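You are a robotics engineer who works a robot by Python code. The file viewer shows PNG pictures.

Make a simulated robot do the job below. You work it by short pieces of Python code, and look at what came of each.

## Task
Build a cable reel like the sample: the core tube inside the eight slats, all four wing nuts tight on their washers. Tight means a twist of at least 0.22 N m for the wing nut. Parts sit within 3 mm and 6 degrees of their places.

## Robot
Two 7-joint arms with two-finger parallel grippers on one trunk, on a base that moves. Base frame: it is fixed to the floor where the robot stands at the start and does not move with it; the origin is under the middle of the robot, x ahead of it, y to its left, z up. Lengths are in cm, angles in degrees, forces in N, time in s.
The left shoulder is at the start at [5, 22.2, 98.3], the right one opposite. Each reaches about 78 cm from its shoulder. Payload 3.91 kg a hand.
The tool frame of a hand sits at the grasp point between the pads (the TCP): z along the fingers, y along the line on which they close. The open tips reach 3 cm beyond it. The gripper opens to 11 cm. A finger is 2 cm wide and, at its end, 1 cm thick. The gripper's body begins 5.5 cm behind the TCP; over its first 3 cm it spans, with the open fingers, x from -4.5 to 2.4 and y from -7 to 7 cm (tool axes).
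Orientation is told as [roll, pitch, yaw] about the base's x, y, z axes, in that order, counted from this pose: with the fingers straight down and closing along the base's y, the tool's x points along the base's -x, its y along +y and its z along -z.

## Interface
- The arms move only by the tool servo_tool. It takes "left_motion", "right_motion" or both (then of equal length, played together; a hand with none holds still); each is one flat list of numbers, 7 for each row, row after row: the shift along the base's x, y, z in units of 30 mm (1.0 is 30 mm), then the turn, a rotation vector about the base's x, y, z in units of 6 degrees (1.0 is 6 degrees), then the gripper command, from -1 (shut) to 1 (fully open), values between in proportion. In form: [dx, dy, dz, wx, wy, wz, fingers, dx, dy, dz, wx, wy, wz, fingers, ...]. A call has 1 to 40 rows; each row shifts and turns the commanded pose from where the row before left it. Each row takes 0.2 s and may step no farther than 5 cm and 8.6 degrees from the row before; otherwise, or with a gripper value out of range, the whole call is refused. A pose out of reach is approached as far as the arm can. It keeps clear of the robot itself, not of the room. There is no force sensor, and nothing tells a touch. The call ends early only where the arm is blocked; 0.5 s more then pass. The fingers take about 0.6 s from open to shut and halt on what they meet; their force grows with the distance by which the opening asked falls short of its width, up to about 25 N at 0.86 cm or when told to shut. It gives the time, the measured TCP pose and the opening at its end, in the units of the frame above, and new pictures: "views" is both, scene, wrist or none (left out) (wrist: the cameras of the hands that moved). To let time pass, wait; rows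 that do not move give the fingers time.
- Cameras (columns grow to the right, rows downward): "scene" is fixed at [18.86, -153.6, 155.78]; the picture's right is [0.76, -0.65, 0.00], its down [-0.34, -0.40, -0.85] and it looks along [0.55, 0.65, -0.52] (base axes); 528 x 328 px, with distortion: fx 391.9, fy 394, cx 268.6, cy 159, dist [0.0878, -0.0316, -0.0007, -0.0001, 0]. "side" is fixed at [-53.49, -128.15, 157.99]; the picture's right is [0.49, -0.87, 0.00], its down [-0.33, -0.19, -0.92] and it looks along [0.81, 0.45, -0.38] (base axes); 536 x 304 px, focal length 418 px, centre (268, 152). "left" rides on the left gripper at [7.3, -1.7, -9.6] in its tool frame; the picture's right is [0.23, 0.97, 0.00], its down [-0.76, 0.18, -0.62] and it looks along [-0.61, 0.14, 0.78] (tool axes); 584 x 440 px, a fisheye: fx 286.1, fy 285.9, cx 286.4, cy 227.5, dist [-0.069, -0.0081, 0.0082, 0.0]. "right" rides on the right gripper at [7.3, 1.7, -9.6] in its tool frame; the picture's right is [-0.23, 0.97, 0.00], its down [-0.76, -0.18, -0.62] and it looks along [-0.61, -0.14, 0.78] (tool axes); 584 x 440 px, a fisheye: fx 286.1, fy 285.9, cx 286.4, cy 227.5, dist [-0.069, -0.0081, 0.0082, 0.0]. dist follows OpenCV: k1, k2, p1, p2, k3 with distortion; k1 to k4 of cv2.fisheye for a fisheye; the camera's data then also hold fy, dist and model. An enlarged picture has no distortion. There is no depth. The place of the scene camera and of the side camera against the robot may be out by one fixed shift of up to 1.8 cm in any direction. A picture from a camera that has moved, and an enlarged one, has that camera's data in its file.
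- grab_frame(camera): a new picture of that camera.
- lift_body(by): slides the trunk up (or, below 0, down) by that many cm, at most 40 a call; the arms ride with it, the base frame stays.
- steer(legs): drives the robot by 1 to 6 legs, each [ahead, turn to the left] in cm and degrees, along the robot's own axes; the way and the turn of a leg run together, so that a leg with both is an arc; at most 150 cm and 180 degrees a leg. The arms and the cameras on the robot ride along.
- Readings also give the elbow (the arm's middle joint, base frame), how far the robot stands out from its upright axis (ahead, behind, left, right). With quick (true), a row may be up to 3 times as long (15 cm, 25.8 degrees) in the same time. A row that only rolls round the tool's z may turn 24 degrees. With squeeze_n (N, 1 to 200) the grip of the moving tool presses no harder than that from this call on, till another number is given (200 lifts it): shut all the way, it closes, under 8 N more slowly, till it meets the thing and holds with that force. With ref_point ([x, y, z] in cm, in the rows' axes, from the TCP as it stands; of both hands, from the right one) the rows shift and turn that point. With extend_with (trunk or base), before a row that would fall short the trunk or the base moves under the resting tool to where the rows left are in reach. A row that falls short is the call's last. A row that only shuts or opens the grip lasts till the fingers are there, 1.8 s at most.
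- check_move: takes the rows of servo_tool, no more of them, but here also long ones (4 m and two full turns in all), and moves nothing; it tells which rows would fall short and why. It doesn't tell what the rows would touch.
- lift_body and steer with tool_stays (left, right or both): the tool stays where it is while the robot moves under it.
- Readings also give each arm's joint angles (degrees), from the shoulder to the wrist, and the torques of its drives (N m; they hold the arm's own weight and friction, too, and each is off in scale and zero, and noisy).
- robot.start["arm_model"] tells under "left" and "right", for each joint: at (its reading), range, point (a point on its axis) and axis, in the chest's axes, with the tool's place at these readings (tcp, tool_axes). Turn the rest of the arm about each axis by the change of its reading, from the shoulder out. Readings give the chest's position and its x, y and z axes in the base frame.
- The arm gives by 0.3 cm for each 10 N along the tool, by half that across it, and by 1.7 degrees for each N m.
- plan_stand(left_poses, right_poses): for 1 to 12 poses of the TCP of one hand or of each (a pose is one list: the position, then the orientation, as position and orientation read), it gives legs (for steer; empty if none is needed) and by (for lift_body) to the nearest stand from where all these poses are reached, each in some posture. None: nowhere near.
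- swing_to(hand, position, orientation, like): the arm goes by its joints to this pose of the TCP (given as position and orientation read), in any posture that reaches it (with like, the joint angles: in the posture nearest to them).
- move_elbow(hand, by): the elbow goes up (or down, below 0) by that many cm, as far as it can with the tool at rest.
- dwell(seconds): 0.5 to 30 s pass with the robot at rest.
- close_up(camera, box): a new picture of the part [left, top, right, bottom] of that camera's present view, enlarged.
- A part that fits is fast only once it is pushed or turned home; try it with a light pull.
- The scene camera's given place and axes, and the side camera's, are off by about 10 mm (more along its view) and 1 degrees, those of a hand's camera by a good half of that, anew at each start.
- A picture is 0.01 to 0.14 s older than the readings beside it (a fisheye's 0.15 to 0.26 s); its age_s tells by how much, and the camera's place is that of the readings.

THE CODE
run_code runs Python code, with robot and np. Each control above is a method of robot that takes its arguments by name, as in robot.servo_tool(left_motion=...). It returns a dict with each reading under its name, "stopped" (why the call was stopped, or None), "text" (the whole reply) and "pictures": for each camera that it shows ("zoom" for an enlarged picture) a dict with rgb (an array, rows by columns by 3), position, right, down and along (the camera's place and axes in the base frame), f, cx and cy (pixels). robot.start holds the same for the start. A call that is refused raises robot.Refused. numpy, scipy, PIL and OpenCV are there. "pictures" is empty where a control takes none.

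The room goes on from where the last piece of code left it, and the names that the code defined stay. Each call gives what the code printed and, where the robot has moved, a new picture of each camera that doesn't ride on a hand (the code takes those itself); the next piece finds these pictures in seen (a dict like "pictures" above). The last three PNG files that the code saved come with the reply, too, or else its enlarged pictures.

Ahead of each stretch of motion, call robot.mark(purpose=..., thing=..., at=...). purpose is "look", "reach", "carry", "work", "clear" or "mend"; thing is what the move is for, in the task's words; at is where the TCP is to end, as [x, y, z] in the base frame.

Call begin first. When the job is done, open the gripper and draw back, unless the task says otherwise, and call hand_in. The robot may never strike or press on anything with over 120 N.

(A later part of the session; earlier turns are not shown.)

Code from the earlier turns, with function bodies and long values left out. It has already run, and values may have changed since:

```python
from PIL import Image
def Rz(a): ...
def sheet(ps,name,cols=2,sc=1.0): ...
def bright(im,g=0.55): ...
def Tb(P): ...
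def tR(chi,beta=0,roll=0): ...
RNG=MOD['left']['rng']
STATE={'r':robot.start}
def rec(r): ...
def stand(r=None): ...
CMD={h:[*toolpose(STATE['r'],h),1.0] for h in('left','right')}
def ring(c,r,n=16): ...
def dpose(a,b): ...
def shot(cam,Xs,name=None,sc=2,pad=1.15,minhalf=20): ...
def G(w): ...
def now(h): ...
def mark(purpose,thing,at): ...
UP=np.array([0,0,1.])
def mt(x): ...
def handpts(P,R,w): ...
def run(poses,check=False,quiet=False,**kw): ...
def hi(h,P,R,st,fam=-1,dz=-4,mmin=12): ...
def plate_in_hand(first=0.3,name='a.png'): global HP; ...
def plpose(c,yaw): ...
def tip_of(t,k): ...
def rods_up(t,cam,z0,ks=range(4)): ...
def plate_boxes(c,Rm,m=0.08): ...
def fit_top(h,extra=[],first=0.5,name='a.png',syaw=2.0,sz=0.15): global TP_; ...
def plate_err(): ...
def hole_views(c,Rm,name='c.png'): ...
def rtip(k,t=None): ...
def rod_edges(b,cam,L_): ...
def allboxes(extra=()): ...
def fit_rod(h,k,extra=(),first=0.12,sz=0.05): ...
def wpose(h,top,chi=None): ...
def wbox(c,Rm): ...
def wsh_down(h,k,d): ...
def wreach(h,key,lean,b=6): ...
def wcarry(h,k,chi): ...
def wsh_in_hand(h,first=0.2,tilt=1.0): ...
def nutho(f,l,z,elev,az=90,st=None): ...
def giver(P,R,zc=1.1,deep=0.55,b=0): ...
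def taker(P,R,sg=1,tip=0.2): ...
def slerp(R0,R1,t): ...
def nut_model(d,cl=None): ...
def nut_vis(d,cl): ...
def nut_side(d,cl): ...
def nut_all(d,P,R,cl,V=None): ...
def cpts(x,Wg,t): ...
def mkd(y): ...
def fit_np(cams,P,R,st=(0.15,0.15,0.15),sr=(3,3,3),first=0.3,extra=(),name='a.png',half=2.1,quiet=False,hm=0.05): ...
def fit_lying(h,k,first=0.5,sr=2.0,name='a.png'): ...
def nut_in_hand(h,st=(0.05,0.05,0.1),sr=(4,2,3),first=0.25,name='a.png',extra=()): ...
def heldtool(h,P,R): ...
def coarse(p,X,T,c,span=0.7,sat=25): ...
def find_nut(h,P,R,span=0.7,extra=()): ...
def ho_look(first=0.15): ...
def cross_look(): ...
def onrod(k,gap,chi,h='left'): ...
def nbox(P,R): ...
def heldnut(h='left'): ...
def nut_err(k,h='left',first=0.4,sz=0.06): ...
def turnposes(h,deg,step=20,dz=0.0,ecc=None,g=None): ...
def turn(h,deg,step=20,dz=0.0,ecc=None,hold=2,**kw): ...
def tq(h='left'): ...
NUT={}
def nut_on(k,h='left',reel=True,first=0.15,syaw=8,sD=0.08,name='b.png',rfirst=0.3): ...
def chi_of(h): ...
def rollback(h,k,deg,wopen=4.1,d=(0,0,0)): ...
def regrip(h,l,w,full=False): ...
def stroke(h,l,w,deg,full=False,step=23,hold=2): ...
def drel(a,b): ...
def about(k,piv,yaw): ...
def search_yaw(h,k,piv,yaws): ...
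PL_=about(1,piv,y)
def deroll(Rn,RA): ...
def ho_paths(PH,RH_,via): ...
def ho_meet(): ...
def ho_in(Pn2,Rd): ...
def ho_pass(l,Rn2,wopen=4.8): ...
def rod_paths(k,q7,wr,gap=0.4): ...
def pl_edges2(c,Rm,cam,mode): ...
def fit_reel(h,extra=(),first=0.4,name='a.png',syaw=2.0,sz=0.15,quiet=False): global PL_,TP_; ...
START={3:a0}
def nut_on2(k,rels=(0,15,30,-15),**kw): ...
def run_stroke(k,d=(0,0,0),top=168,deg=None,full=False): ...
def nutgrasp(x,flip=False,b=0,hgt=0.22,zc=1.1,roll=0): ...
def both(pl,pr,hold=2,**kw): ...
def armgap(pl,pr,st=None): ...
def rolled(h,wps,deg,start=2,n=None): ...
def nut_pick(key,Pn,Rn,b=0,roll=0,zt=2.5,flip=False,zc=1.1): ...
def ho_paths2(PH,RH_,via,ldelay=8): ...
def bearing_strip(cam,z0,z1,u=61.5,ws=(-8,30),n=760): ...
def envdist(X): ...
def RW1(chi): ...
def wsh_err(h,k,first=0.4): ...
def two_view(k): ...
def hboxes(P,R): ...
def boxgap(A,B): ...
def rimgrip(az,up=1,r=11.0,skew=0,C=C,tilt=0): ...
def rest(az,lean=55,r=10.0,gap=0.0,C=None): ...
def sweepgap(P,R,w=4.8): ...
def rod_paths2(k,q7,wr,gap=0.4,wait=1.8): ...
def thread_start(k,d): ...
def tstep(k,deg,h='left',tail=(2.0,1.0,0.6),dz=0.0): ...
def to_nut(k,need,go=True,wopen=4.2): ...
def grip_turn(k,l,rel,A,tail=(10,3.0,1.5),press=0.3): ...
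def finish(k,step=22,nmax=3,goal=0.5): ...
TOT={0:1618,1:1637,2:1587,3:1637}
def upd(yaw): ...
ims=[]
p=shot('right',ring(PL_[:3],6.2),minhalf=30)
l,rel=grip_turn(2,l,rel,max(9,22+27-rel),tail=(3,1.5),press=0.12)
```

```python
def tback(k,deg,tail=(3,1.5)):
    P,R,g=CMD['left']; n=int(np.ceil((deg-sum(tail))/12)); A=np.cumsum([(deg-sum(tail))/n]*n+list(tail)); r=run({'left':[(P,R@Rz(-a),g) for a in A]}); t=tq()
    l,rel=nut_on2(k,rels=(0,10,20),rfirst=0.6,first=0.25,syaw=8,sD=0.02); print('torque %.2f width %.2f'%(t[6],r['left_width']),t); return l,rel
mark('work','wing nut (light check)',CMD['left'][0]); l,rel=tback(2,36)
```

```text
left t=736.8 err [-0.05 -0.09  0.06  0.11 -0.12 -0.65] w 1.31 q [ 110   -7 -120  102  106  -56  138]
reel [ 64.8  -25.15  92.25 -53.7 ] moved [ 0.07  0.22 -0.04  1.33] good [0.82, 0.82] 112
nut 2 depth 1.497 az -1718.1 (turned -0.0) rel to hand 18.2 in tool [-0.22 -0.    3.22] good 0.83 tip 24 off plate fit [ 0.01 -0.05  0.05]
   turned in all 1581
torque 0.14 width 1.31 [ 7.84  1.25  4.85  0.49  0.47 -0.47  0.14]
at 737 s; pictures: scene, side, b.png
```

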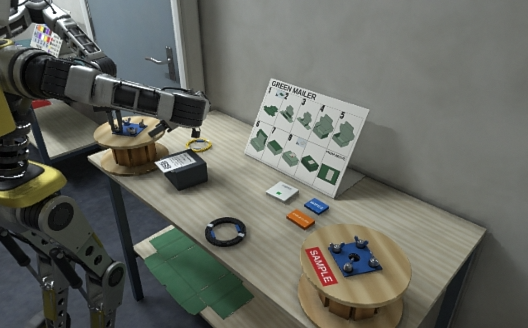

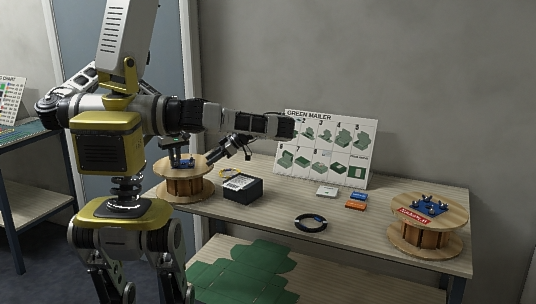

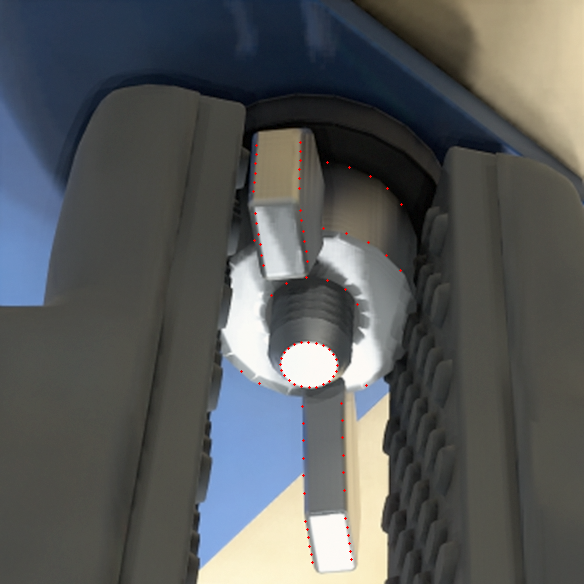

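```python
mark('mend','wing nut',CMD['left'][0]); NUT[2][1]+=8; l,rel=tback(2,26)
```

```text
left t=737.9 err [ 0.02 -0.09  0.05  0.25 -0.07 -0.72] w 1.31 q [ 114   -9 -122  102  110  -53  162]
reel [ 64.79 -25.03  92.23 -52.43] moved [-0.02  0.12 -0.06  1.27] good [0.85, 0.85] 131
nut 2 depth 1.477 az -1691.0 (turned -0.0) rel to hand 19.4 in tool [-0.18 -0.    3.16] good 0.75 tip 20 off plate fit [ 0.02 -0.09  0.09]
   turned in all 1555
torque 0.09 width 1.31 [ 7.45  0.92  5.4   1.08  0.55 -0.19  0.09]
at 738 s; pictures: scene, side, b.png
```

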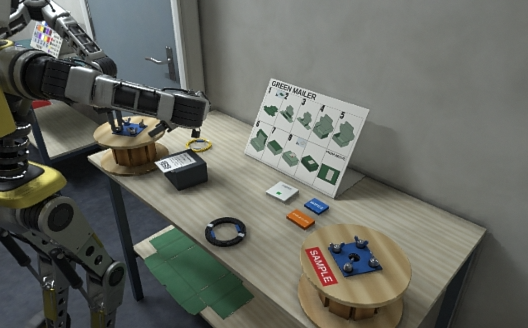

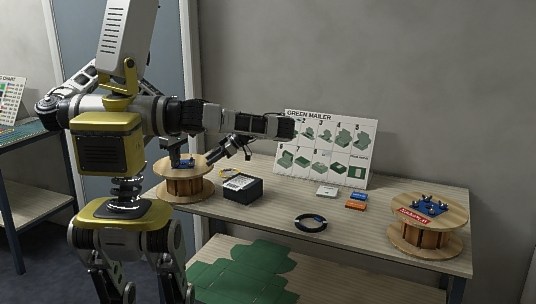

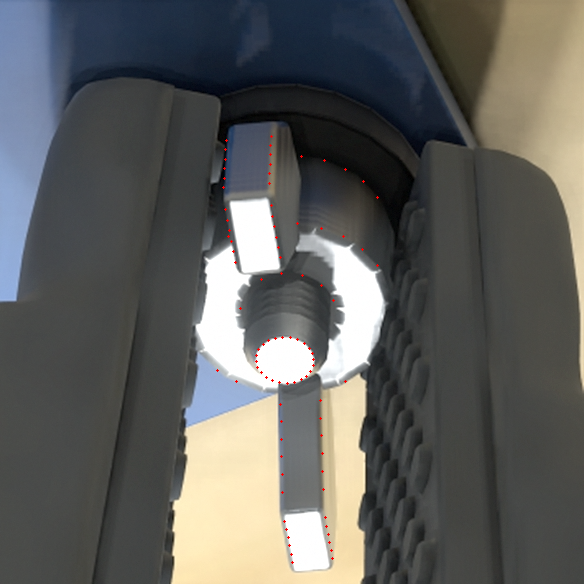

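```python
mark('work','wing nut',CMD['left'][0]); STATE['lastl']=np.zeros(3); t,rel=tstep(2,29,tail=(3,1.5)); t,rel=tstep(2,22,tail=(3,1.5))
```

```text
left t=739.0 err [-0.13 -0.05  0.03  0.38 -0.05  0.22] w 1.31 q [ 111   -7 -120  102  107  -56  135]
reel [ 64.69 -25.2   92.25 -54.22] moved [-0.1  -0.16 -0.04 -1.79] good [0.77, 0.77] 114
nut 2 depth 1.488 az -1715.1 (turned 0.0) rel to hand 23.3 in tool [-0.16 -0.    3.2 ] good 0.79 tip 22 off plate fit [ 0.02 -0.05  0.04]
   turned in all 1577
   q7 135 torque -0.12 width 1.31 dyaw -1.8 [ 7.43  1.17  5.81  1.55  0.27  0.03 -0.12] 0.7719298245614035
 left t=740.1 err [-0.   -0.11  0.01  0.31 -0.17  2.  ] w 1.56 q [ 109   -6 -118  102  104  -58  116]
reel [ 64.75 -25.34  92.22 -54.95] moved [ 0.07 -0.15 -0.07 -0.74] good [0.72, 0.42] 105
nut 2 depth 1.492 az -1726.3 (turned -0.0) rel to hand 32.4 in tool [-0.07  0.03  3.18] good 0.80 tip 22 off plate fit [ 0.01 -0.06  0.06]
   turned in all 1588
   q7 116 torque -0.74 width 1.56 dyaw -0.7 [ 7.46  0.56  5.82  1.83 -0.1  -0.28 -0.74] 0.7238095238095238
at 740 s; pictures: scene, side, b.png
```

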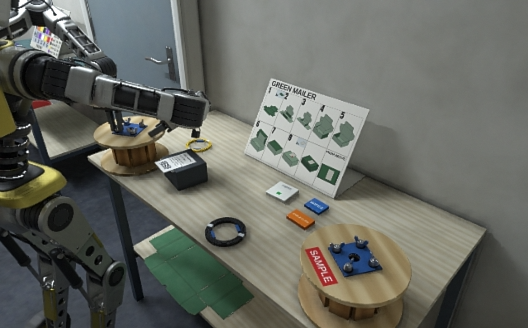

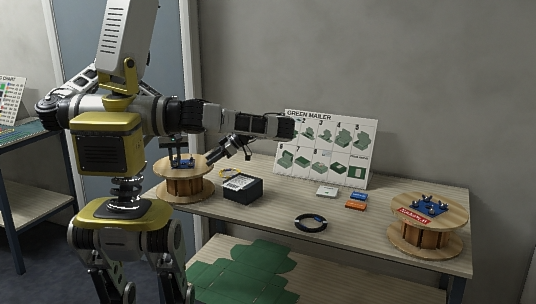

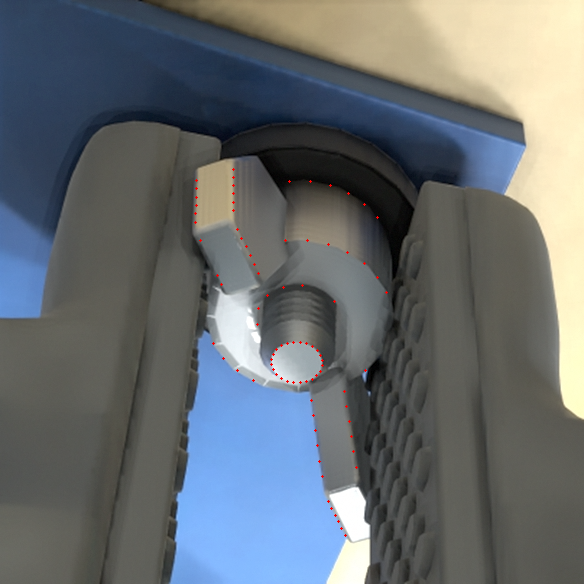

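```python
TOT[2]=1588; print(TOT); upd(-53.6); l,rel=to_nut(3,110)
assert np.hypot(*l[:2])<0.6 and 3.0<l[2]<3.5 and 15<rel<40
l[2]-=0.08; l[:2]*=1.2; l,rel=grip_turn(3,l,rel,max(9,28+27-rel),tail=(6,3,1.5),press=0.08)
```

```text
{0: 1647, 1: 1638, 2: 1588, 3: np.float64(1695.8044352102918)}
Traceback (most recent call last):
  File "code358", line 1, in <module>
    TOT[2]=1588; print(TOT); upd(-53.6); l,rel=to_nut(3,110)
                                               ~~~~~~^^^^^^^
  File "code339", line 10, in to_nut
    _,A,q,rel=best; print('roll back',A,'q7 ->',round(q),'rel',round(rel))
    ^^^^^^^^^
TypeError: cannot unpack non-iterable NoneType object
at 740 s; pictures: none, as the robot has not moved
```

```python
def to_nut(k,need,go=True,wopen=4.2,rel0=27,back=0):
    P,R,g=CMD['left']; Pm,Rm=now('left'); chi0=np.degrees(np.arctan2(R[1,0],R[0,0])); q70=STATE['r']['left_joint angles'][6]
    P1=rtip(k)-UP*NUT[k][0]+UP*3.33; st=stand(); dq=hi('left',P1,tR(200),st)[1][6]-hi('left',Pm,tR(200),st)[1][6]
    best=None
    for A in range(-340,340):
        q=q70+dq+A; rel=(NUT[k][1]-chi0-A+90)%180-90
        if q+back>162 or q-need<-162 or abs(rel-rel0)>23: continue
        c=abs(A)*0.2+abs(rel-rel0)
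        if best is None or c<best[0]: best=(c,A,q,rel)
    _,A,q,rel=best; print('roll back',A,'q7 ->',round(q),'rel',round(rel))
    H=2.5; g1=G(wopen); wp=[(P+UP*H,None,g1,2.0),(P1+UP*H,None,g1,2.6)]
    old=CMD['left']; CMD['left']=[P,R,g1]; last=np.sign(A)*min(abs(A),16); ps=rolled('left',wp,A-last,start=2); CMD['left']=old
    Pe,Re,_=ps[-1]; R1=tR(chi0+A)
    ps=[(P,R,g1)]+ps+[(P1+UP*1.3,slerp(Re,R1,0.5),g1),(P1+UP*0.4,R1,g1),(P1,R1,g1),(P1,R1,g1),(P1,R1,g1)]
    X2,r2=handpts(*now('right'),4.8); gap=min((np.linalg.norm(handpts(p[0],p[1],wopen)[0][:,None]-X2[None],axis=2)-handpts(p[0],p[1],wopen)[1][:,None]-r2[None]).min() for p in ps); print(len(ps),'gap to right',round(gap,1)); assert gap>1.2
    if not go: return ps
    mark('reach','wing nut',P1); run({'left':ps}); l,rel=nut_on2(k,rels=(0,),sD=0.03,first=0.25,syaw=6,rfirst=0.5); print(tq(),STATE['reelgood']); return l,rel
l,rel=to_nut(3,110)
assert np.hypot(*l[:2])<0.6 and 3.0<l[2]<3.5 and 15<rel<52
l[2]-=0.05; l[:2]*=1.2; l,rel=grip_turn(3,l,rel,max(9,28+27-rel),tail=(6,3,1.5) if rel<40 else (3,1.5),press=0.08)
```

```text
roll back -93 q7 -> 20 rel 27
14 gap to right 3.7
 left t=743.2 err [-0.11 -0.08 -0.06 -0.12 -0.7   0.16] w 4.23 q [ 100  -12 -110   89  100  -68   19]
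reel [ 64.8  -25.21  92.26 -53.92] moved [ 0.04  0.13 -0.03  1.03] good [0.77, 0.77] 132
nut 3 depth 1.505 az -1827.8 (turned 0.0) rel to hand 25.7 in tool [0.03 0.24 3.18] good 0.69 tip 17 off plate fit [-0.02 -0.04  0.06]
   turned in all 1696
[8.5  1.32 7.04 0.35 0.08 0.   0.07] 0.7651515151515151
 left t=745.3 err [ 0.06  0.05 -0.05 -0.12 -0.33  2.16] w 1.83 q [  98  -12 -109   88   99  -70   -9]
reel [ 65.38 -24.95  92.29 -57.63] moved [ 0.58  0.26 -0.   -3.7 ] good [0.19, 0.19] 129
nut 3 depth 1.508 az -1841.7 (turned 1.2) rel to hand 39.1 in tool [0.17 0.19 3.22] good 0.22 tip 1 off plate fit [-0.05 -0.05  0.02]
   turned in all 1707
q7 -9 torque -0.87 width 1.83 [ 8.51 -2.12  8.99  2.38 -0.11  0.5  -0.87] dyaw -3.7 0.1937984496124031
at 745 s; pictures: scene, side, b.png
```

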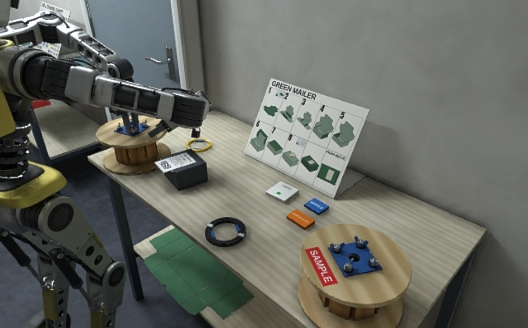

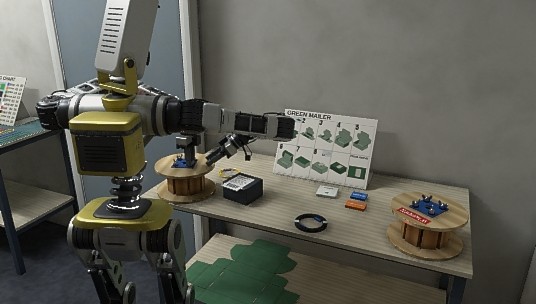

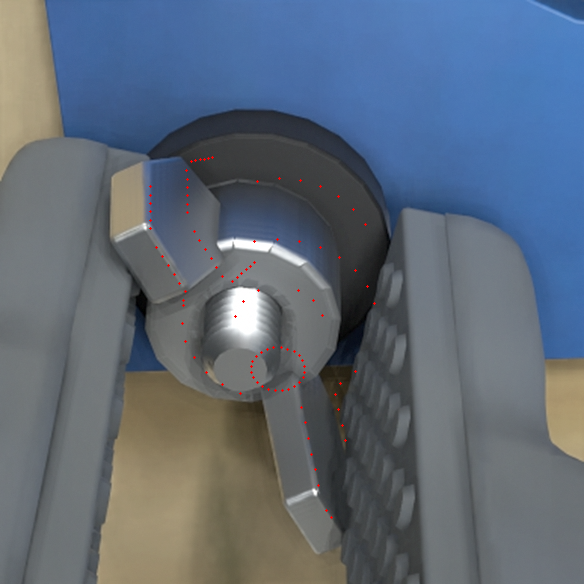

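```python
def refind(k,dtot=0):
    P,R=now('left'); piv=P+R@[0.08,-0.03,3.2]+UP*1.5; y,sc=search_yaw('left',k,piv,np.arange(PL_[3]-35,PL_[3]+10,1.0)); print(y,sc)
    PL_[:]=about(k,piv,y); upd(y); fit_reel('left',first=0.5,name='a.png'); a=chi_of('left')+38; a+=180*np.round((NUT[k][1]-a)/180); NUT[k]=[1.505,a]
    l,rel=nut_on2(k,rels=(0,8,-8),rfirst=0.4,first=0.25,syaw=8,sD=0.03); TOT[k]=START[k]-(NUT[k][1]-PL_[3]); print(PL_,Tb(PL_[:3]).round(1),TOT); return l,rel
l,rel=refind(3); print(tq('right'),dpose(now('right'),CMD['right']).round(2))
```

```text
-65.62615744474579 0.8333333333333334
reel [ 65.68 -25.25  92.22 -65.81] moved [-0.01  0.04 -0.08 -0.19] good [0.75, 0.75] 131
reel [ 65.68 -25.25  92.22 -65.81] moved [ 0.   -0.   -0.07 -0.  ] good [0.76, 0.76] 131
nut 3 depth 1.506 az -1842.4 (turned 0.0) rel to hand 38.3 in tool [ 0.13 -0.08  3.17] good 0.75 tip 21 off plate fit [-0.03 -0.    0.13]
   turned in all 1699
[ 65.676 -25.251  92.222 -65.813] [ 12.2 -14.4  92.2] {0: 1647, 1: 1638, 2: 1588, 3: np.float64(1699.2646394368824)}
[ 3.34  3.91  1.13 -0.72 -1.96  0.3  -0.2 ] [ 0.11  0.02  0.73  0.75  0.29 -0.15]
at 745 s; pictures: a.png, b.png
```

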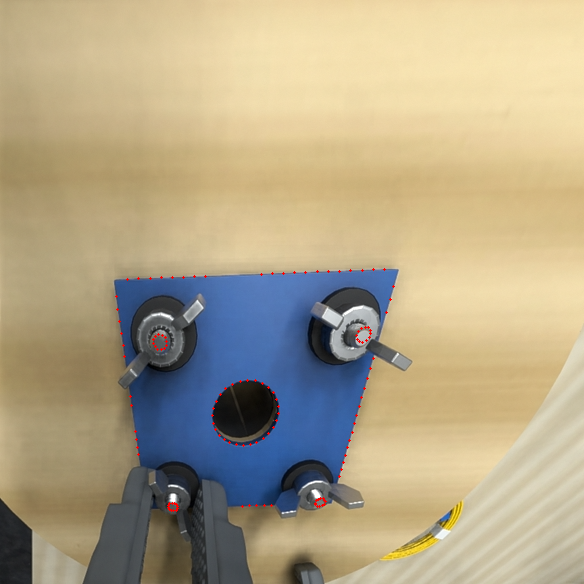

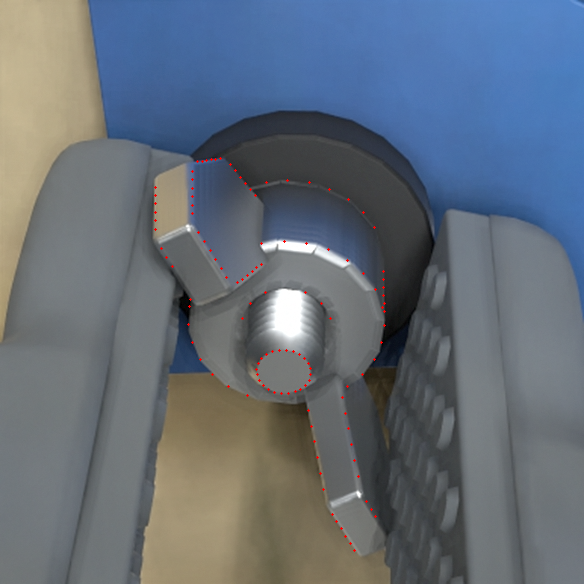

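```python
Pc,Rc,g=CMD['right']; Pl,Rl,gl=CMD['left']; print([round(float(np.linalg.norm((Pc+Rc@[1,s*2.9,3.05])[:2]-PL_[:2])),1) for s in(-1,1)],sweepgap(*now('right')))
mark('work','cable reel (steady it)',Pc-UP*0.7)
run({'left':[(Pl-UP*z,Rl,gl) for z in(0.1,0.2,0.25)],'right':[(Pc-UP*z,Rc,g) for z in(0.3,0.6,0.7)]}); print(tq(),tq('right'))
def pstep(k,deg):
    P,R,g=CMD['left']; y0=PL_[3]; A=np.cumsum([(deg-4.5)/2]*2+[3,1.5]) if deg>10 else np.cumsum([deg-3,2,1]); r=run({'left':[(P,R@Rz(a),g) for a in A]}); t=tq()
    a=chi_of('left')+40; a+=180*np.round((NUT[k][1]-deg/2-a)/180); NUT[k][1]=a; l,rel=nut_on2(k,rels=(0,-7,7),rfirst=0.6,first=0.25,syaw=8,sD=0.02); TOT[k]=START[k]-(NUT[k][1]-PL_[3])
    print('   torque %.2f width %.2f dyaw %.1f'%(t[6],r['left_width'],PL_[3]-y0),t,round(STATE['reelgood'],2)); return t[6],rel
mark('work','wing nut',CMD['left'][0]); t,rel=pstep(3,12)
```

```text
[9.4, 10.2] [1.5, 6.6, 7.8, 2.9]
 left t=746.2 err [ 0.05  0.18  0.23  0.02 -0.51  1.67] w 1.81 q [  98  -12 -109   88   98  -70  -10]
 right t=746.2 err [ 0.08  0.2   1.36  1.48  0.79 -0.25] w 4.76 q [ 56  68 -79  99 134 -64 -95]
[ 6.85 -1.98  6.58  3.09  0.24  0.31 -0.73] [-1.63  5.17 -3.4  -2.09 -4.34  0.61 -0.37]
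 left t=747.4 err [ 0.04  0.08  0.18 -0.24 -0.4   2.08] w 1.94 q [  97  -11 -108   88   98  -70  -21]
reel [ 65.67 -25.21  92.21 -65.89] moved [-0.    0.04 -0.08 -0.07] good [0.75, 0.75] 134
nut 3 depth 1.509 az -1852.7 (turned 0.0) rel to hand 40.1 in tool [ 0.14 -0.1   3.16] good 0.65 tip 20 off plate fit [-0.03  0.01  0.13]
   turned in all 1709
   torque -0.83 width 1.94 dyaw -0.1 [ 7.86 -2.5   7.29  2.73  0.02  0.55 -0.83] 0.75
at 747 s; pictures: scene, side, b.png
```

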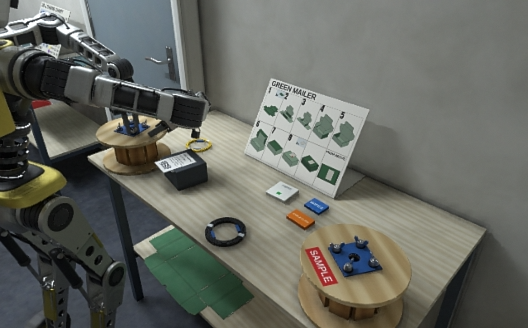

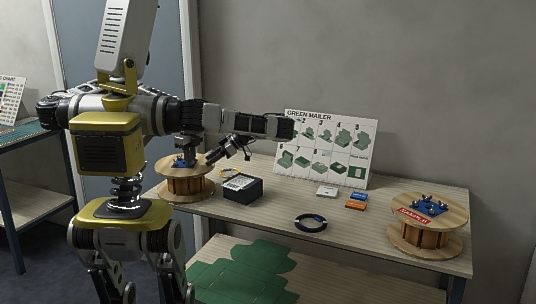

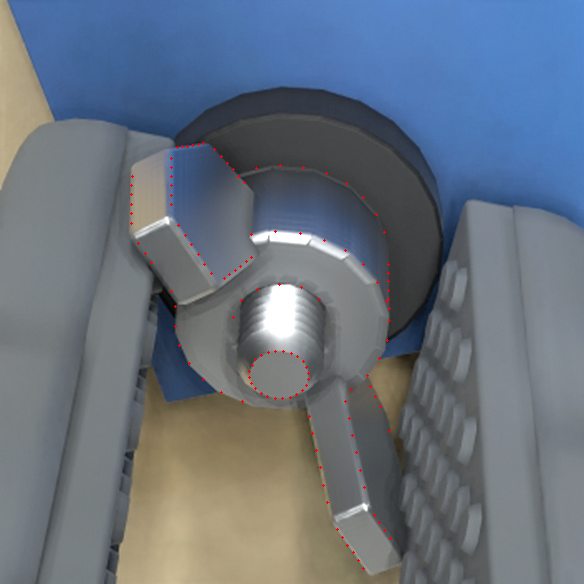

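```python
for i in range(4):
    T0=TOT[3]; t,rel=pstep(3,12 if rel<42 else 8)
    if rel>44.5 or STATE['r']['left_width']>2.28 or STATE['reelgood']<0.35 or TOT[3]-T0<2.5: break
```

```text
left t=748.5 err [ 0.01  0.12  0.16 -0.41 -0.45  2.41] w 1.96 q [  97  -11 -108   88   98  -70  -33]
reel [ 65.77 -25.2   92.19 -67.06] moved [ 0.09  0.01 -0.1  -1.17] good [0.72, 0.72] 131
nut 3 depth 1.509 az -1863.6 (turned -0.0) rel to hand 40.9 in tool [ 0.12 -0.1   3.19] good 0.67 tip 20 off plate fit [-0.04 -0.    0.1 ]
   turned in all 1719
   torque -0.91 width 1.96 dyaw -1.2 [ 7.08 -1.04  6.93  2.79  0.07 -0.04 -0.91] 0.72
 left t=749.5 err [-0.06 -0.43  0.12 -1.23 -0.47  1.17] w 2.13 q [  96  -11 -107   88   97  -70  -46]
reel [ 65.73 -25.25  92.15 -67.16] moved [-0.03 -0.05 -0.14 -0.1 ] good [0.73, 0.73] 128
nut 3 depth 1.525 az -1865.0 (turned 0.0) rel to hand 52.7 in tool [ 0.59 -0.33  3.18] good 0.66 tip 19 off plate fit [-0.02 -0.01  0.11]
   turned in all 1721
   torque -0.35 width 2.13 dyaw -0.1 [ 7.69  2.75  3.81  2.02  0.05 -1.56 -0.35] 0.73
at 749 s; pictures: scene, side, b.png
```

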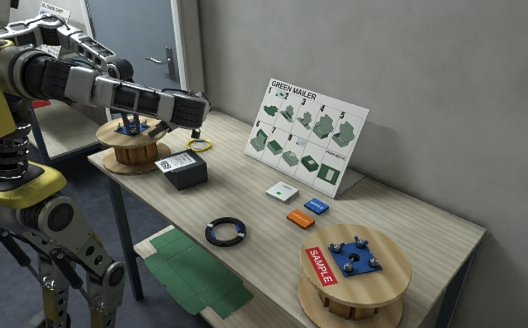

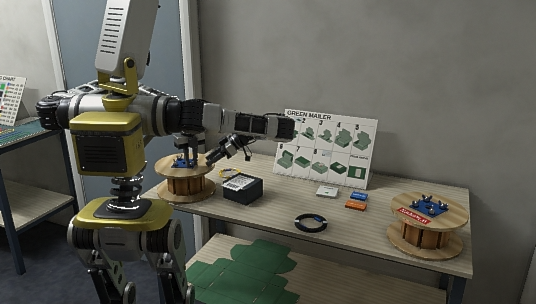

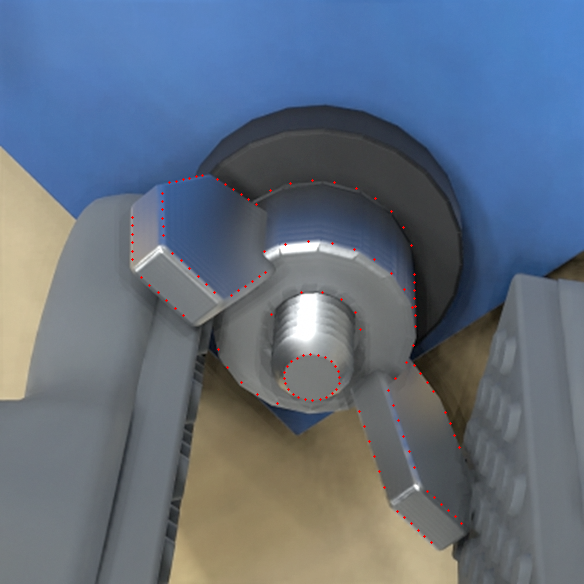

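```python
mark('mend','wing nut',CMD['left'][0]); P,R,g=CMD['left']; g1=G(4.0); R1=R@Rz(-24)
run({'left':[(P,R,g1),(P+UP*0.1,R@Rz(-8),g1),(P+UP*0.2,R@Rz(-16),g1),(P+UP*0.25,R1,g1),(P+UP*0.25,R1,g1),(P+UP*0.25,R1,g1)]})
l,rel=nut_on2(3,rels=(0,),sD=0.03,first=0.3,syaw=6,rfirst=0.5); print(l,rel)
```

```text
left t=751.6 err [-0.15 -0.05  0.01 -0.35 -0.53 -0.23] w 4.01 q [  97  -12 -109   88   98  -70  -23]
reel [ 65.68 -25.2   92.17 -65.53] moved [-0.05  0.05 -0.12  1.63] good [0.76, 0.76] 139
nut 3 depth 1.504 az -1863.8 (turned -0.0) rel to hand 31.3 in tool [0.27 0.09 3.29] good 0.77 tip 17 off plate fit [-0.04 -0.01  0.11]
   turned in all 1721
[0.273 0.093 3.293] 31.304055259224242
at 752 s; pictures: scene, side, b.png
```

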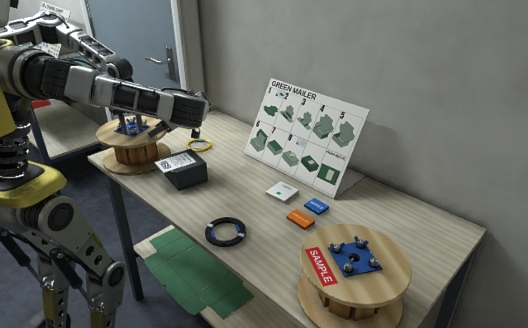

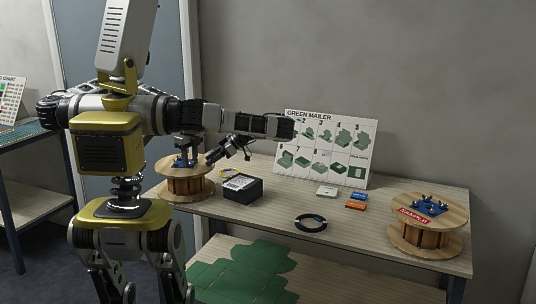

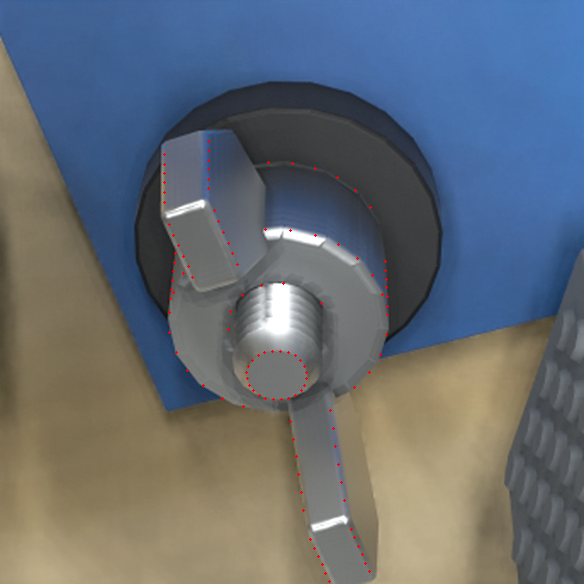

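```python
P,R,g=CMD['left']; P1=P+R@[0.27,0.08,0.1]; mark('work','wing nut',P1)
ps=[(P1,R,G(3.0)),(P1,R,G(2.0)),(P1,R,-1)]+[(P1-UP*z,R@Rz(a),-1) for a,z in((5,0.05),(10,0.1),(13,0.15),(14.5,0.15))]; r=run({'left':ps}); print(tq())
y0=PL_[3]; l,rel=nut_on2(3,rels=(0,-6),rfirst=0.6,first=0.25,syaw=8,sD=0.02); print(PL_[3]-y0)
```

```text
left t=753.7 err [-0.04 -0.21  0.06 -0.8  -0.16  2.55] w 2.1 q [  96  -11 -108   88   97  -70  -35]
[ 8.01  0.03  6.27  2.19 -0.44 -0.5  -1.08]
reel [ 65.72 -25.24  92.21 -66.39] moved [ 0.04 -0.03 -0.08 -0.86] good [0.73, 0.73] 131
nut 3 depth 1.539 az -1864.2 (turned 0.0) rel to hand 42.7 in tool [ 0.16 -0.13  3.09] good 0.60 tip 18 off plate fit [-0.03  0.01  0.11]
   turned in all 1720
-0.8600338826827141
at 754 s; pictures: scene, side, b.png
```

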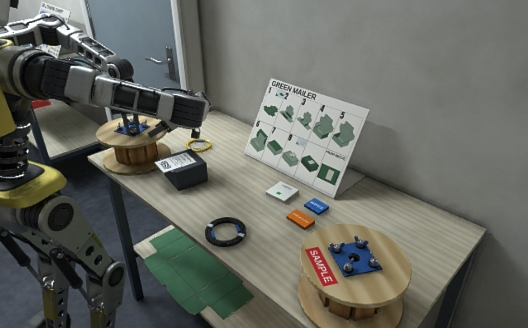

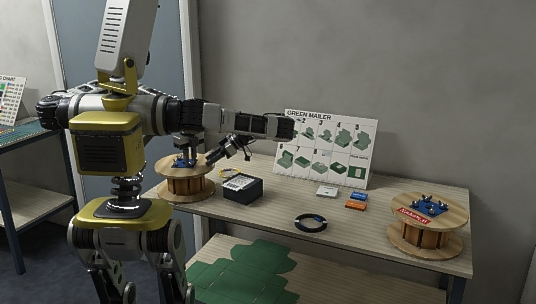

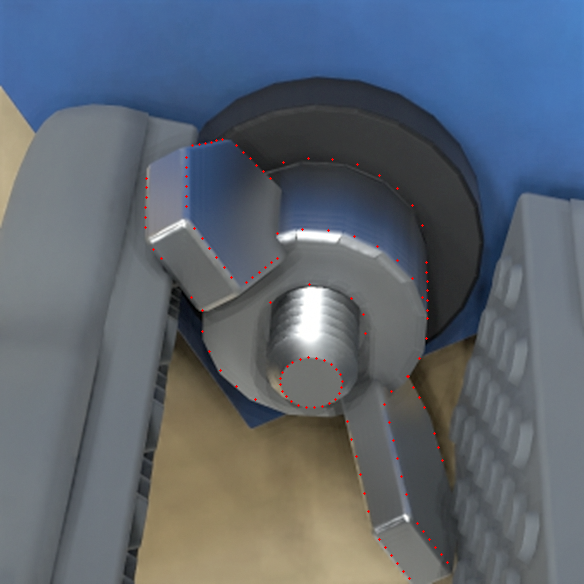

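```python
for i in range(2):
    r=rec(robot.dwell(seconds=1.5)); print(tq(),r['left_width'],dpose(now('left'),CMD['left']).round(2))
y0=PL_[3]; l,rel=nut_on2(3,rels=(0,-6),rfirst=0.6,first=0.25,syaw=8,sD=0.02); print(PL_[3]-y0)
```

```text
[ 8.51  0.19  5.89  1.94 -0.31 -0.47 -1.05] 2.1 [-0.04 -0.21  0.06 -0.78 -0.21  2.52]
[ 8.43  0.13  5.8   1.96 -0.34 -0.43 -1.05] 2.1 [-0.04 -0.21  0.07 -0.76 -0.18  2.47]
reel [ 65.66 -25.19  92.22 -65.54] moved [-0.06  0.05 -0.07  0.85] good [0.74, 0.74] 133
nut 3 depth 1.538 az -1863.3 (turned -0.0) rel to hand 43.6 in tool [ 0.18 -0.14  3.07] good 0.66 tip 21 off plate fit [-0.03  0.01  0.13]
   turned in all 1720
0.8464450267459256
at 757 s; pictures: scene, side, b.png
```

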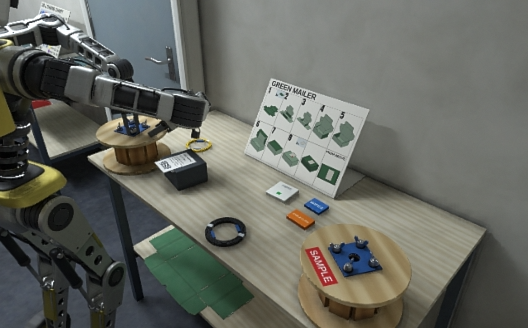

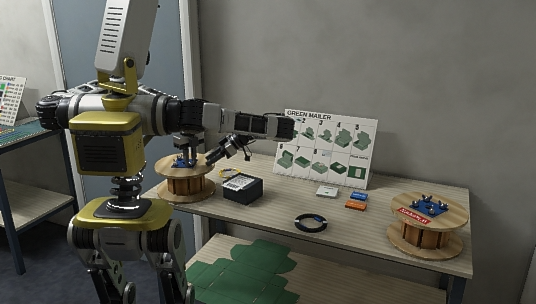

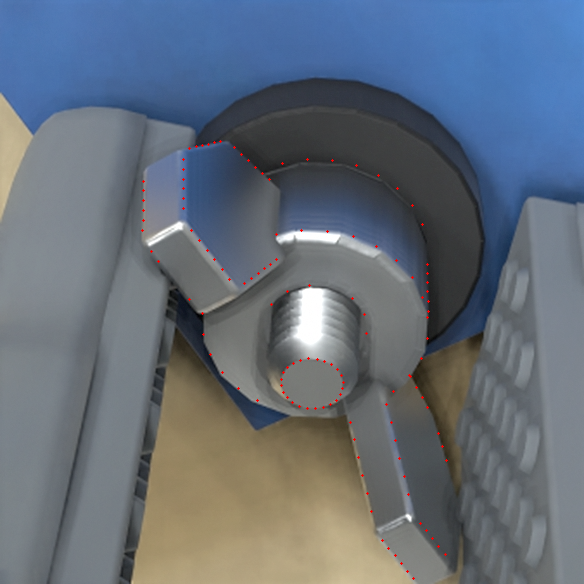

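```python
TOT[3]=1720; upd(-65.8); NUT[3][0]=1.505
ps=to_nut(2,0,go=False,rel0=15,back=270)
l,rel=to_nut(2,0,rel0=15,back=270)
```

```text
Traceback (most recent call last):
  File "code366", line 2, in <module>
    ps=to_nut(2,0,go=False,rel0=15,back=270)
  File "code359", line 10, in to_nut
    _,A,q,rel=best; print('roll back',A,'q7 ->',round(q),'rel',round(rel))
    ^^^^^^^^^
TypeError: cannot unpack non-iterable NoneType object
at 757 s; pictures: none, as the robot has not moved
```

```python
P,R,g=CMD['left']; chi0=np.degrees(np.arctan2(R[1,0],R[0,0])); q70=STATE['r']['left_joint angles'][6]; st=stand()
dq=hi('left',rtip(2)+UP*1.8,tR(200),st)[1][6]-hi('left',now('left')[0],tR(200),st)[1][6]
for A in range(-140,0,15): print(A,round(q70+dq+A),round((NUT[2][1]-chi0-A+90)%180-90))
```

```text
-140 -174 -48
-125 -159 -63
-110 -144 -78
-95 -129 87
-80 -114 72
-65 -99 57
-50 -84 42
-35 -69 27
-20 -54 12
-5 -39 -3
at 757 s; pictures: none, as the robot has not moved
```

```python
def hop(k,A,wopen=4.2):
    P,R,g=CMD['left']; chi0=np.degrees(np.arctan2(R[1,0],R[0,0])); P1=rtip(k)-UP*NUT[k][0]+UP*3.33
    H=2.5; g1=G(wopen); wp=[(P+UP*H,None,g1,2.0),(P1+UP*H,None,g1,2.6)]
    old=CMD['left']; CMD['left']=[P,R,g1]; last=np.sign(A)*min(abs(A),16); ps=rolled('left',wp,A-last,start=2); CMD['left']=old
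    Pe,Re,_=ps[-1]; R1=tR(chi0+A)
    return [(P,R,g1)]+ps+[(P1+UP*1.3,slerp(Re,R1,0.5),g1),(P1+UP*0.4,R1,g1),(P1,R1,g1),(P1,R1,g1),(P1,R1,g1)]
print(RNG[6]); ps=hop(2,-137); ok=run({'left':ps},check=True)
if ok:
    mark('mend','wing nut',ps[-1][0]); run({'left':ps}); l,rel=nut_on2(2,rels=(0,),sD=0.03,first=0.3,syaw=6,rfirst=0.5)
```

```text
[-172.  172.]
16 rows: every row is in reach
 left t=760.2 err [-0.09  0.03  0.04  0.15  0.29  0.55] w 4.2 q [  94    1 -105  100   91  -75 -172]
reel [ 65.58 -25.13  92.18 -65.52] moved [-0.08  0.06 -0.11  0.02] good [0.84, 0.84] 127
nut 2 depth 1.500 az -1736.2 (turned -0.0) rel to hand -50.3 in tool [ 0.06 -0.02  3.33] good 0.68 tip 19 off plate fit [ 0.02 -0.07  0.08]
   turned in all 1587
at 760 s; pictures: scene, side, b.png
```

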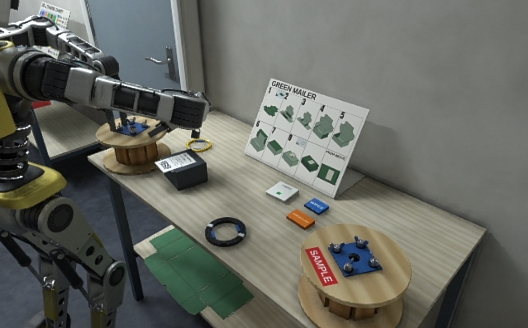

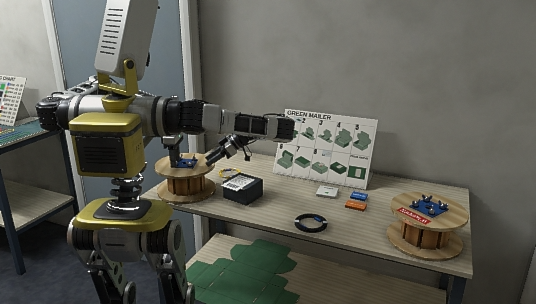

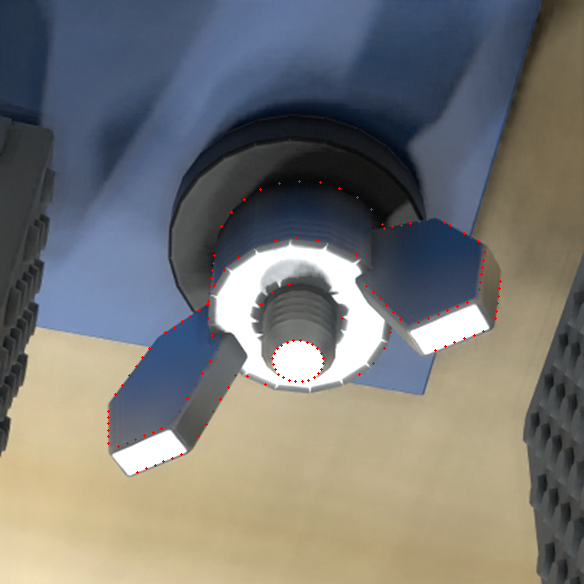

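```python
P,R,g=CMD['left']; P1=P+R@[0.05,0,0.06]; mark('mend','wing nut',P1+UP*0.09)
run({'left':[(P1,R,G(3.0)),(P1,R,G(2.0)),(P1,R,-1)]}); assert STATE['r']['left_width']<1.7
n=14; ps=[(P1+UP*0.09*i/n,R@Rz(-300*i/n),-1) for i in range(1,n+1)]; run({'left':ps+[ps[-1]]*2}); print(tq())
NUT[2]=[1.49-0.09,NUT[2][1]+324]; l,rel=nut_on2(2,rels=(0,10,-10),sD=0.03,first=0.25,syaw=8,rfirst=0.5)
```

```text
left t=761.7 err [-0.15  0.04  0.05  0.22  0.2   0.54] w 1.32 q [  94    1 -105  100   91  -75 -172]
 left t=765.0 err [-0.05 -0.02  0.07  0.38 -0.18  0.62] w 1.32 q [  94    1 -106  101   91  -74  128]
[ 8.3  -0.07  7.6   0.86  0.11  0.02  0.  ]
reel [ 65.67 -25.11  92.29 -64.38] moved [ 0.1   0.02 -0.    1.14] good [0.83, 0.51] 123
nut 2 depth 1.413 az -1409.0 (turned 0.0) rel to hand -23.2 in tool [-0.   -0.    3.24] good 0.64 tip 21 off plate fit [ 0.   -0.05  0.04]
   turned in all 1261
at 765 s; pictures: scene, side, b.png
```

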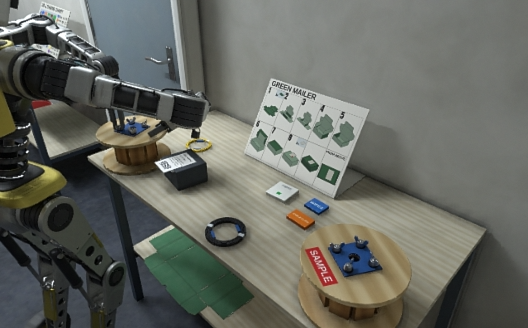

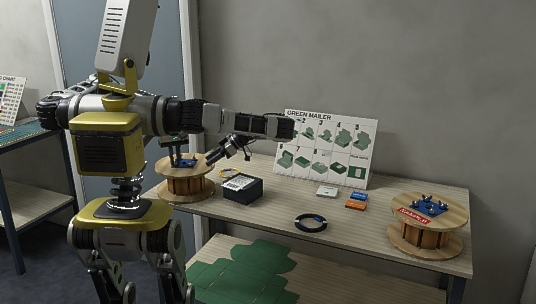

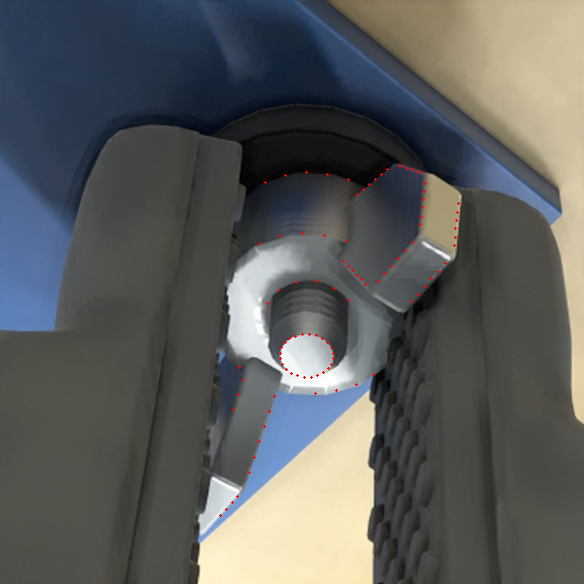

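```python
P,R,g=CMD['left']; mark('work','wing nut',P-UP*0.08); A=290
turn('left',A,22.5,dz=-0.08); print(tq()); NUT[2]=[NUT[2][0]+A/3600,NUT[2][1]-A]; l,rel=nut_on2(2,rels=(0,15,30,45),sD=0.03,first=0.25,syaw=8,rfirst=0.5)
q7=STATE['r']['left_joint angles'][6]; B=(rel-27)%180; B+=180*(q7+B+180<=165); print('wind back',B)
rollback('left',2,B,d=UP*0.03); l,rel=nut_on2(2,rels=(0,),sD=0.03,first=0.25,syaw=6,rfirst=0.5); TOT[2]=START[2]-(NUT[2][1]-PL_[3])
assert np.hypot(*l[:2])<0.5 and 3.0<l[2]<3.5 and 15<rel<40
l[:2]*=1.2; l,rel=grip_turn(2,l,rel,1600-TOT[2]+27-rel,tail=(6,3,1.5),press=0.12)
```

```text
left t=768.1 err [-0.15  0.01 -0.02  0.12  0.08  0.56] w 1.32 q [  94    1 -105  100   91  -75 -162]
[ 7.05 -1.87  8.18  2.53  0.61  0.49 -0.01]
reel [ 65.49 -25.25  92.2  -66.64] moved [-0.18 -0.14 -0.09 -2.26] good [0.86, 0.86] 127
nut 2 depth 1.472 az -1697.6 (turned 0.0) rel to hand -21.7 in tool [ 0.01 -0.    3.2 ] good 0.60 tip 16 off plate fit [ 0.01 -0.05  0.05]
   turned in all 1547
wind back 311.2909884489836
 left t=772.0 err [-0.1  -0.06  0.06  0.46  0.06  0.64] w 4.11 q [  95    0 -106  100   92  -74  149]
reel [ 65.63 -25.13  92.29 -65.35] moved [ 0.14  0.13 -0.    1.29] good [0.79, 0.8] 128
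nut 2 depth 1.480 az -1697.2 (turned -0.0) rel to hand 27.3 in tool [-0.08 -0.01  3.23] good 0.60 tip 20 off plate fit [-0.01 -0.05  0.06]
   turned in all 1548
 left t=774.8 err [-0.13 -0.04  0.05  0.12 -0.26  0.8 ] w 1.32 q [  95    1 -106  101   92  -74   98]
reel [ 65.59 -25.24  92.22 -66.89] moved [-0.04 -0.11 -0.07 -1.54] good [0.77, 0.45] 100
nut 2 depth 1.493 az -1748.8 (turned -0.0) rel to hand 27.0 in tool [-0.06  0.01  3.25] good 0.74 tip 23 off plate fit [ 0.02 -0.03  0.01]
   turned in all 1598
q7 98 torque -0.17 width 1.32 [ 7.72 -0.16  6.37  1.02 -0.09 -0.15 -0.17] dyaw -1.5 0.77
at 775 s; pictures: scene, side, b.png
```

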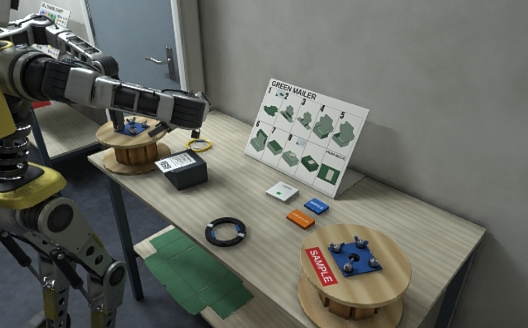

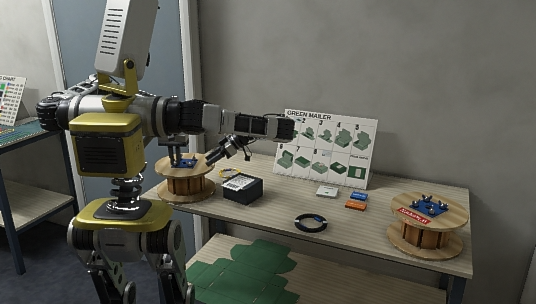

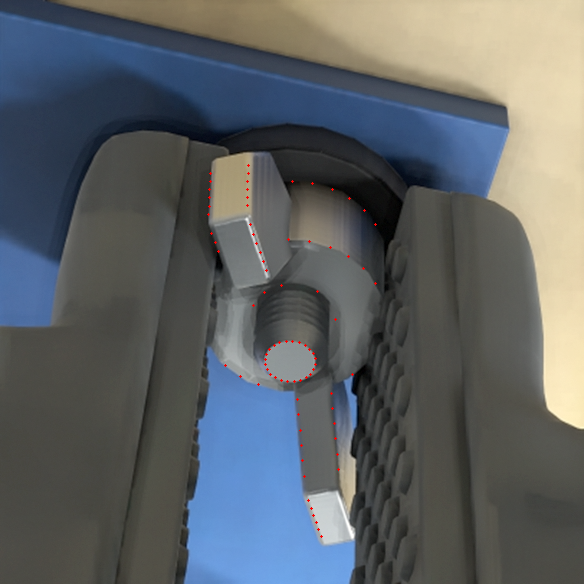

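```python
mark('work','wing nut',CMD['left'][0]); t,rel=tstep(2,90,tail=(6,3,1.5),dz=-0.05)
if STATE['r']['left_width']<1.55 and STATE['reelgood']>0.35: t,rel=tstep(2,25,tail=(3,1.5))
TOT[2]=START[2]-(NUT[2][1]-PL_[3])
```

```text
left t=776.8 err [-0.11 -0.05  0.09 -0.41 -0.49  2.26] w 1.38 q [  94    2 -106  101   90  -74    9]
reel [ 65.6  -25.25  92.29 -66.88] moved [ 0.01 -0.01  0.    0.01] good [0.77, 0.51] 84
nut 2 depth 1.502 az -1834.2 (turned 0.0) rel to hand 30.2 in tool [ 0.02 -0.    3.12] good 0.73 tip 22 off plate fit [-0.01 -0.03  0.06]
   turned in all 1684
   q7 9 torque -0.57 width 1.38 dyaw 0.0 [ 7.82 -0.41  6.26  1.3  -0.22 -0.26 -0.57] 0.7738095238095238
 left t=777.9 err [-0.07 -0.    0.09 -0.51 -0.42  2.32] w 1.43 q [  93    2 -105  101   90  -74  -16]
reel [ 65.69 -25.18  92.25 -65.95] moved [ 0.09  0.07 -0.04  0.93] good [0.75, 0.47] 122
nut 2 depth 1.511 az -1858.1 (turned -0.0) rel to hand 31.2 in tool [ 0.01 -0.    3.14] good 0.67 tip 18 off plate fit [-0.03 -0.01  0.11]
   turned in all 1708
   q7 -16 torque -0.68 width 1.43 dyaw 0.9 [ 7.77 -0.97  5.94  1.39 -0.07 -0.49 -0.68] 0.7459016393442623
at 778 s; pictures: scene, side, b.png
```

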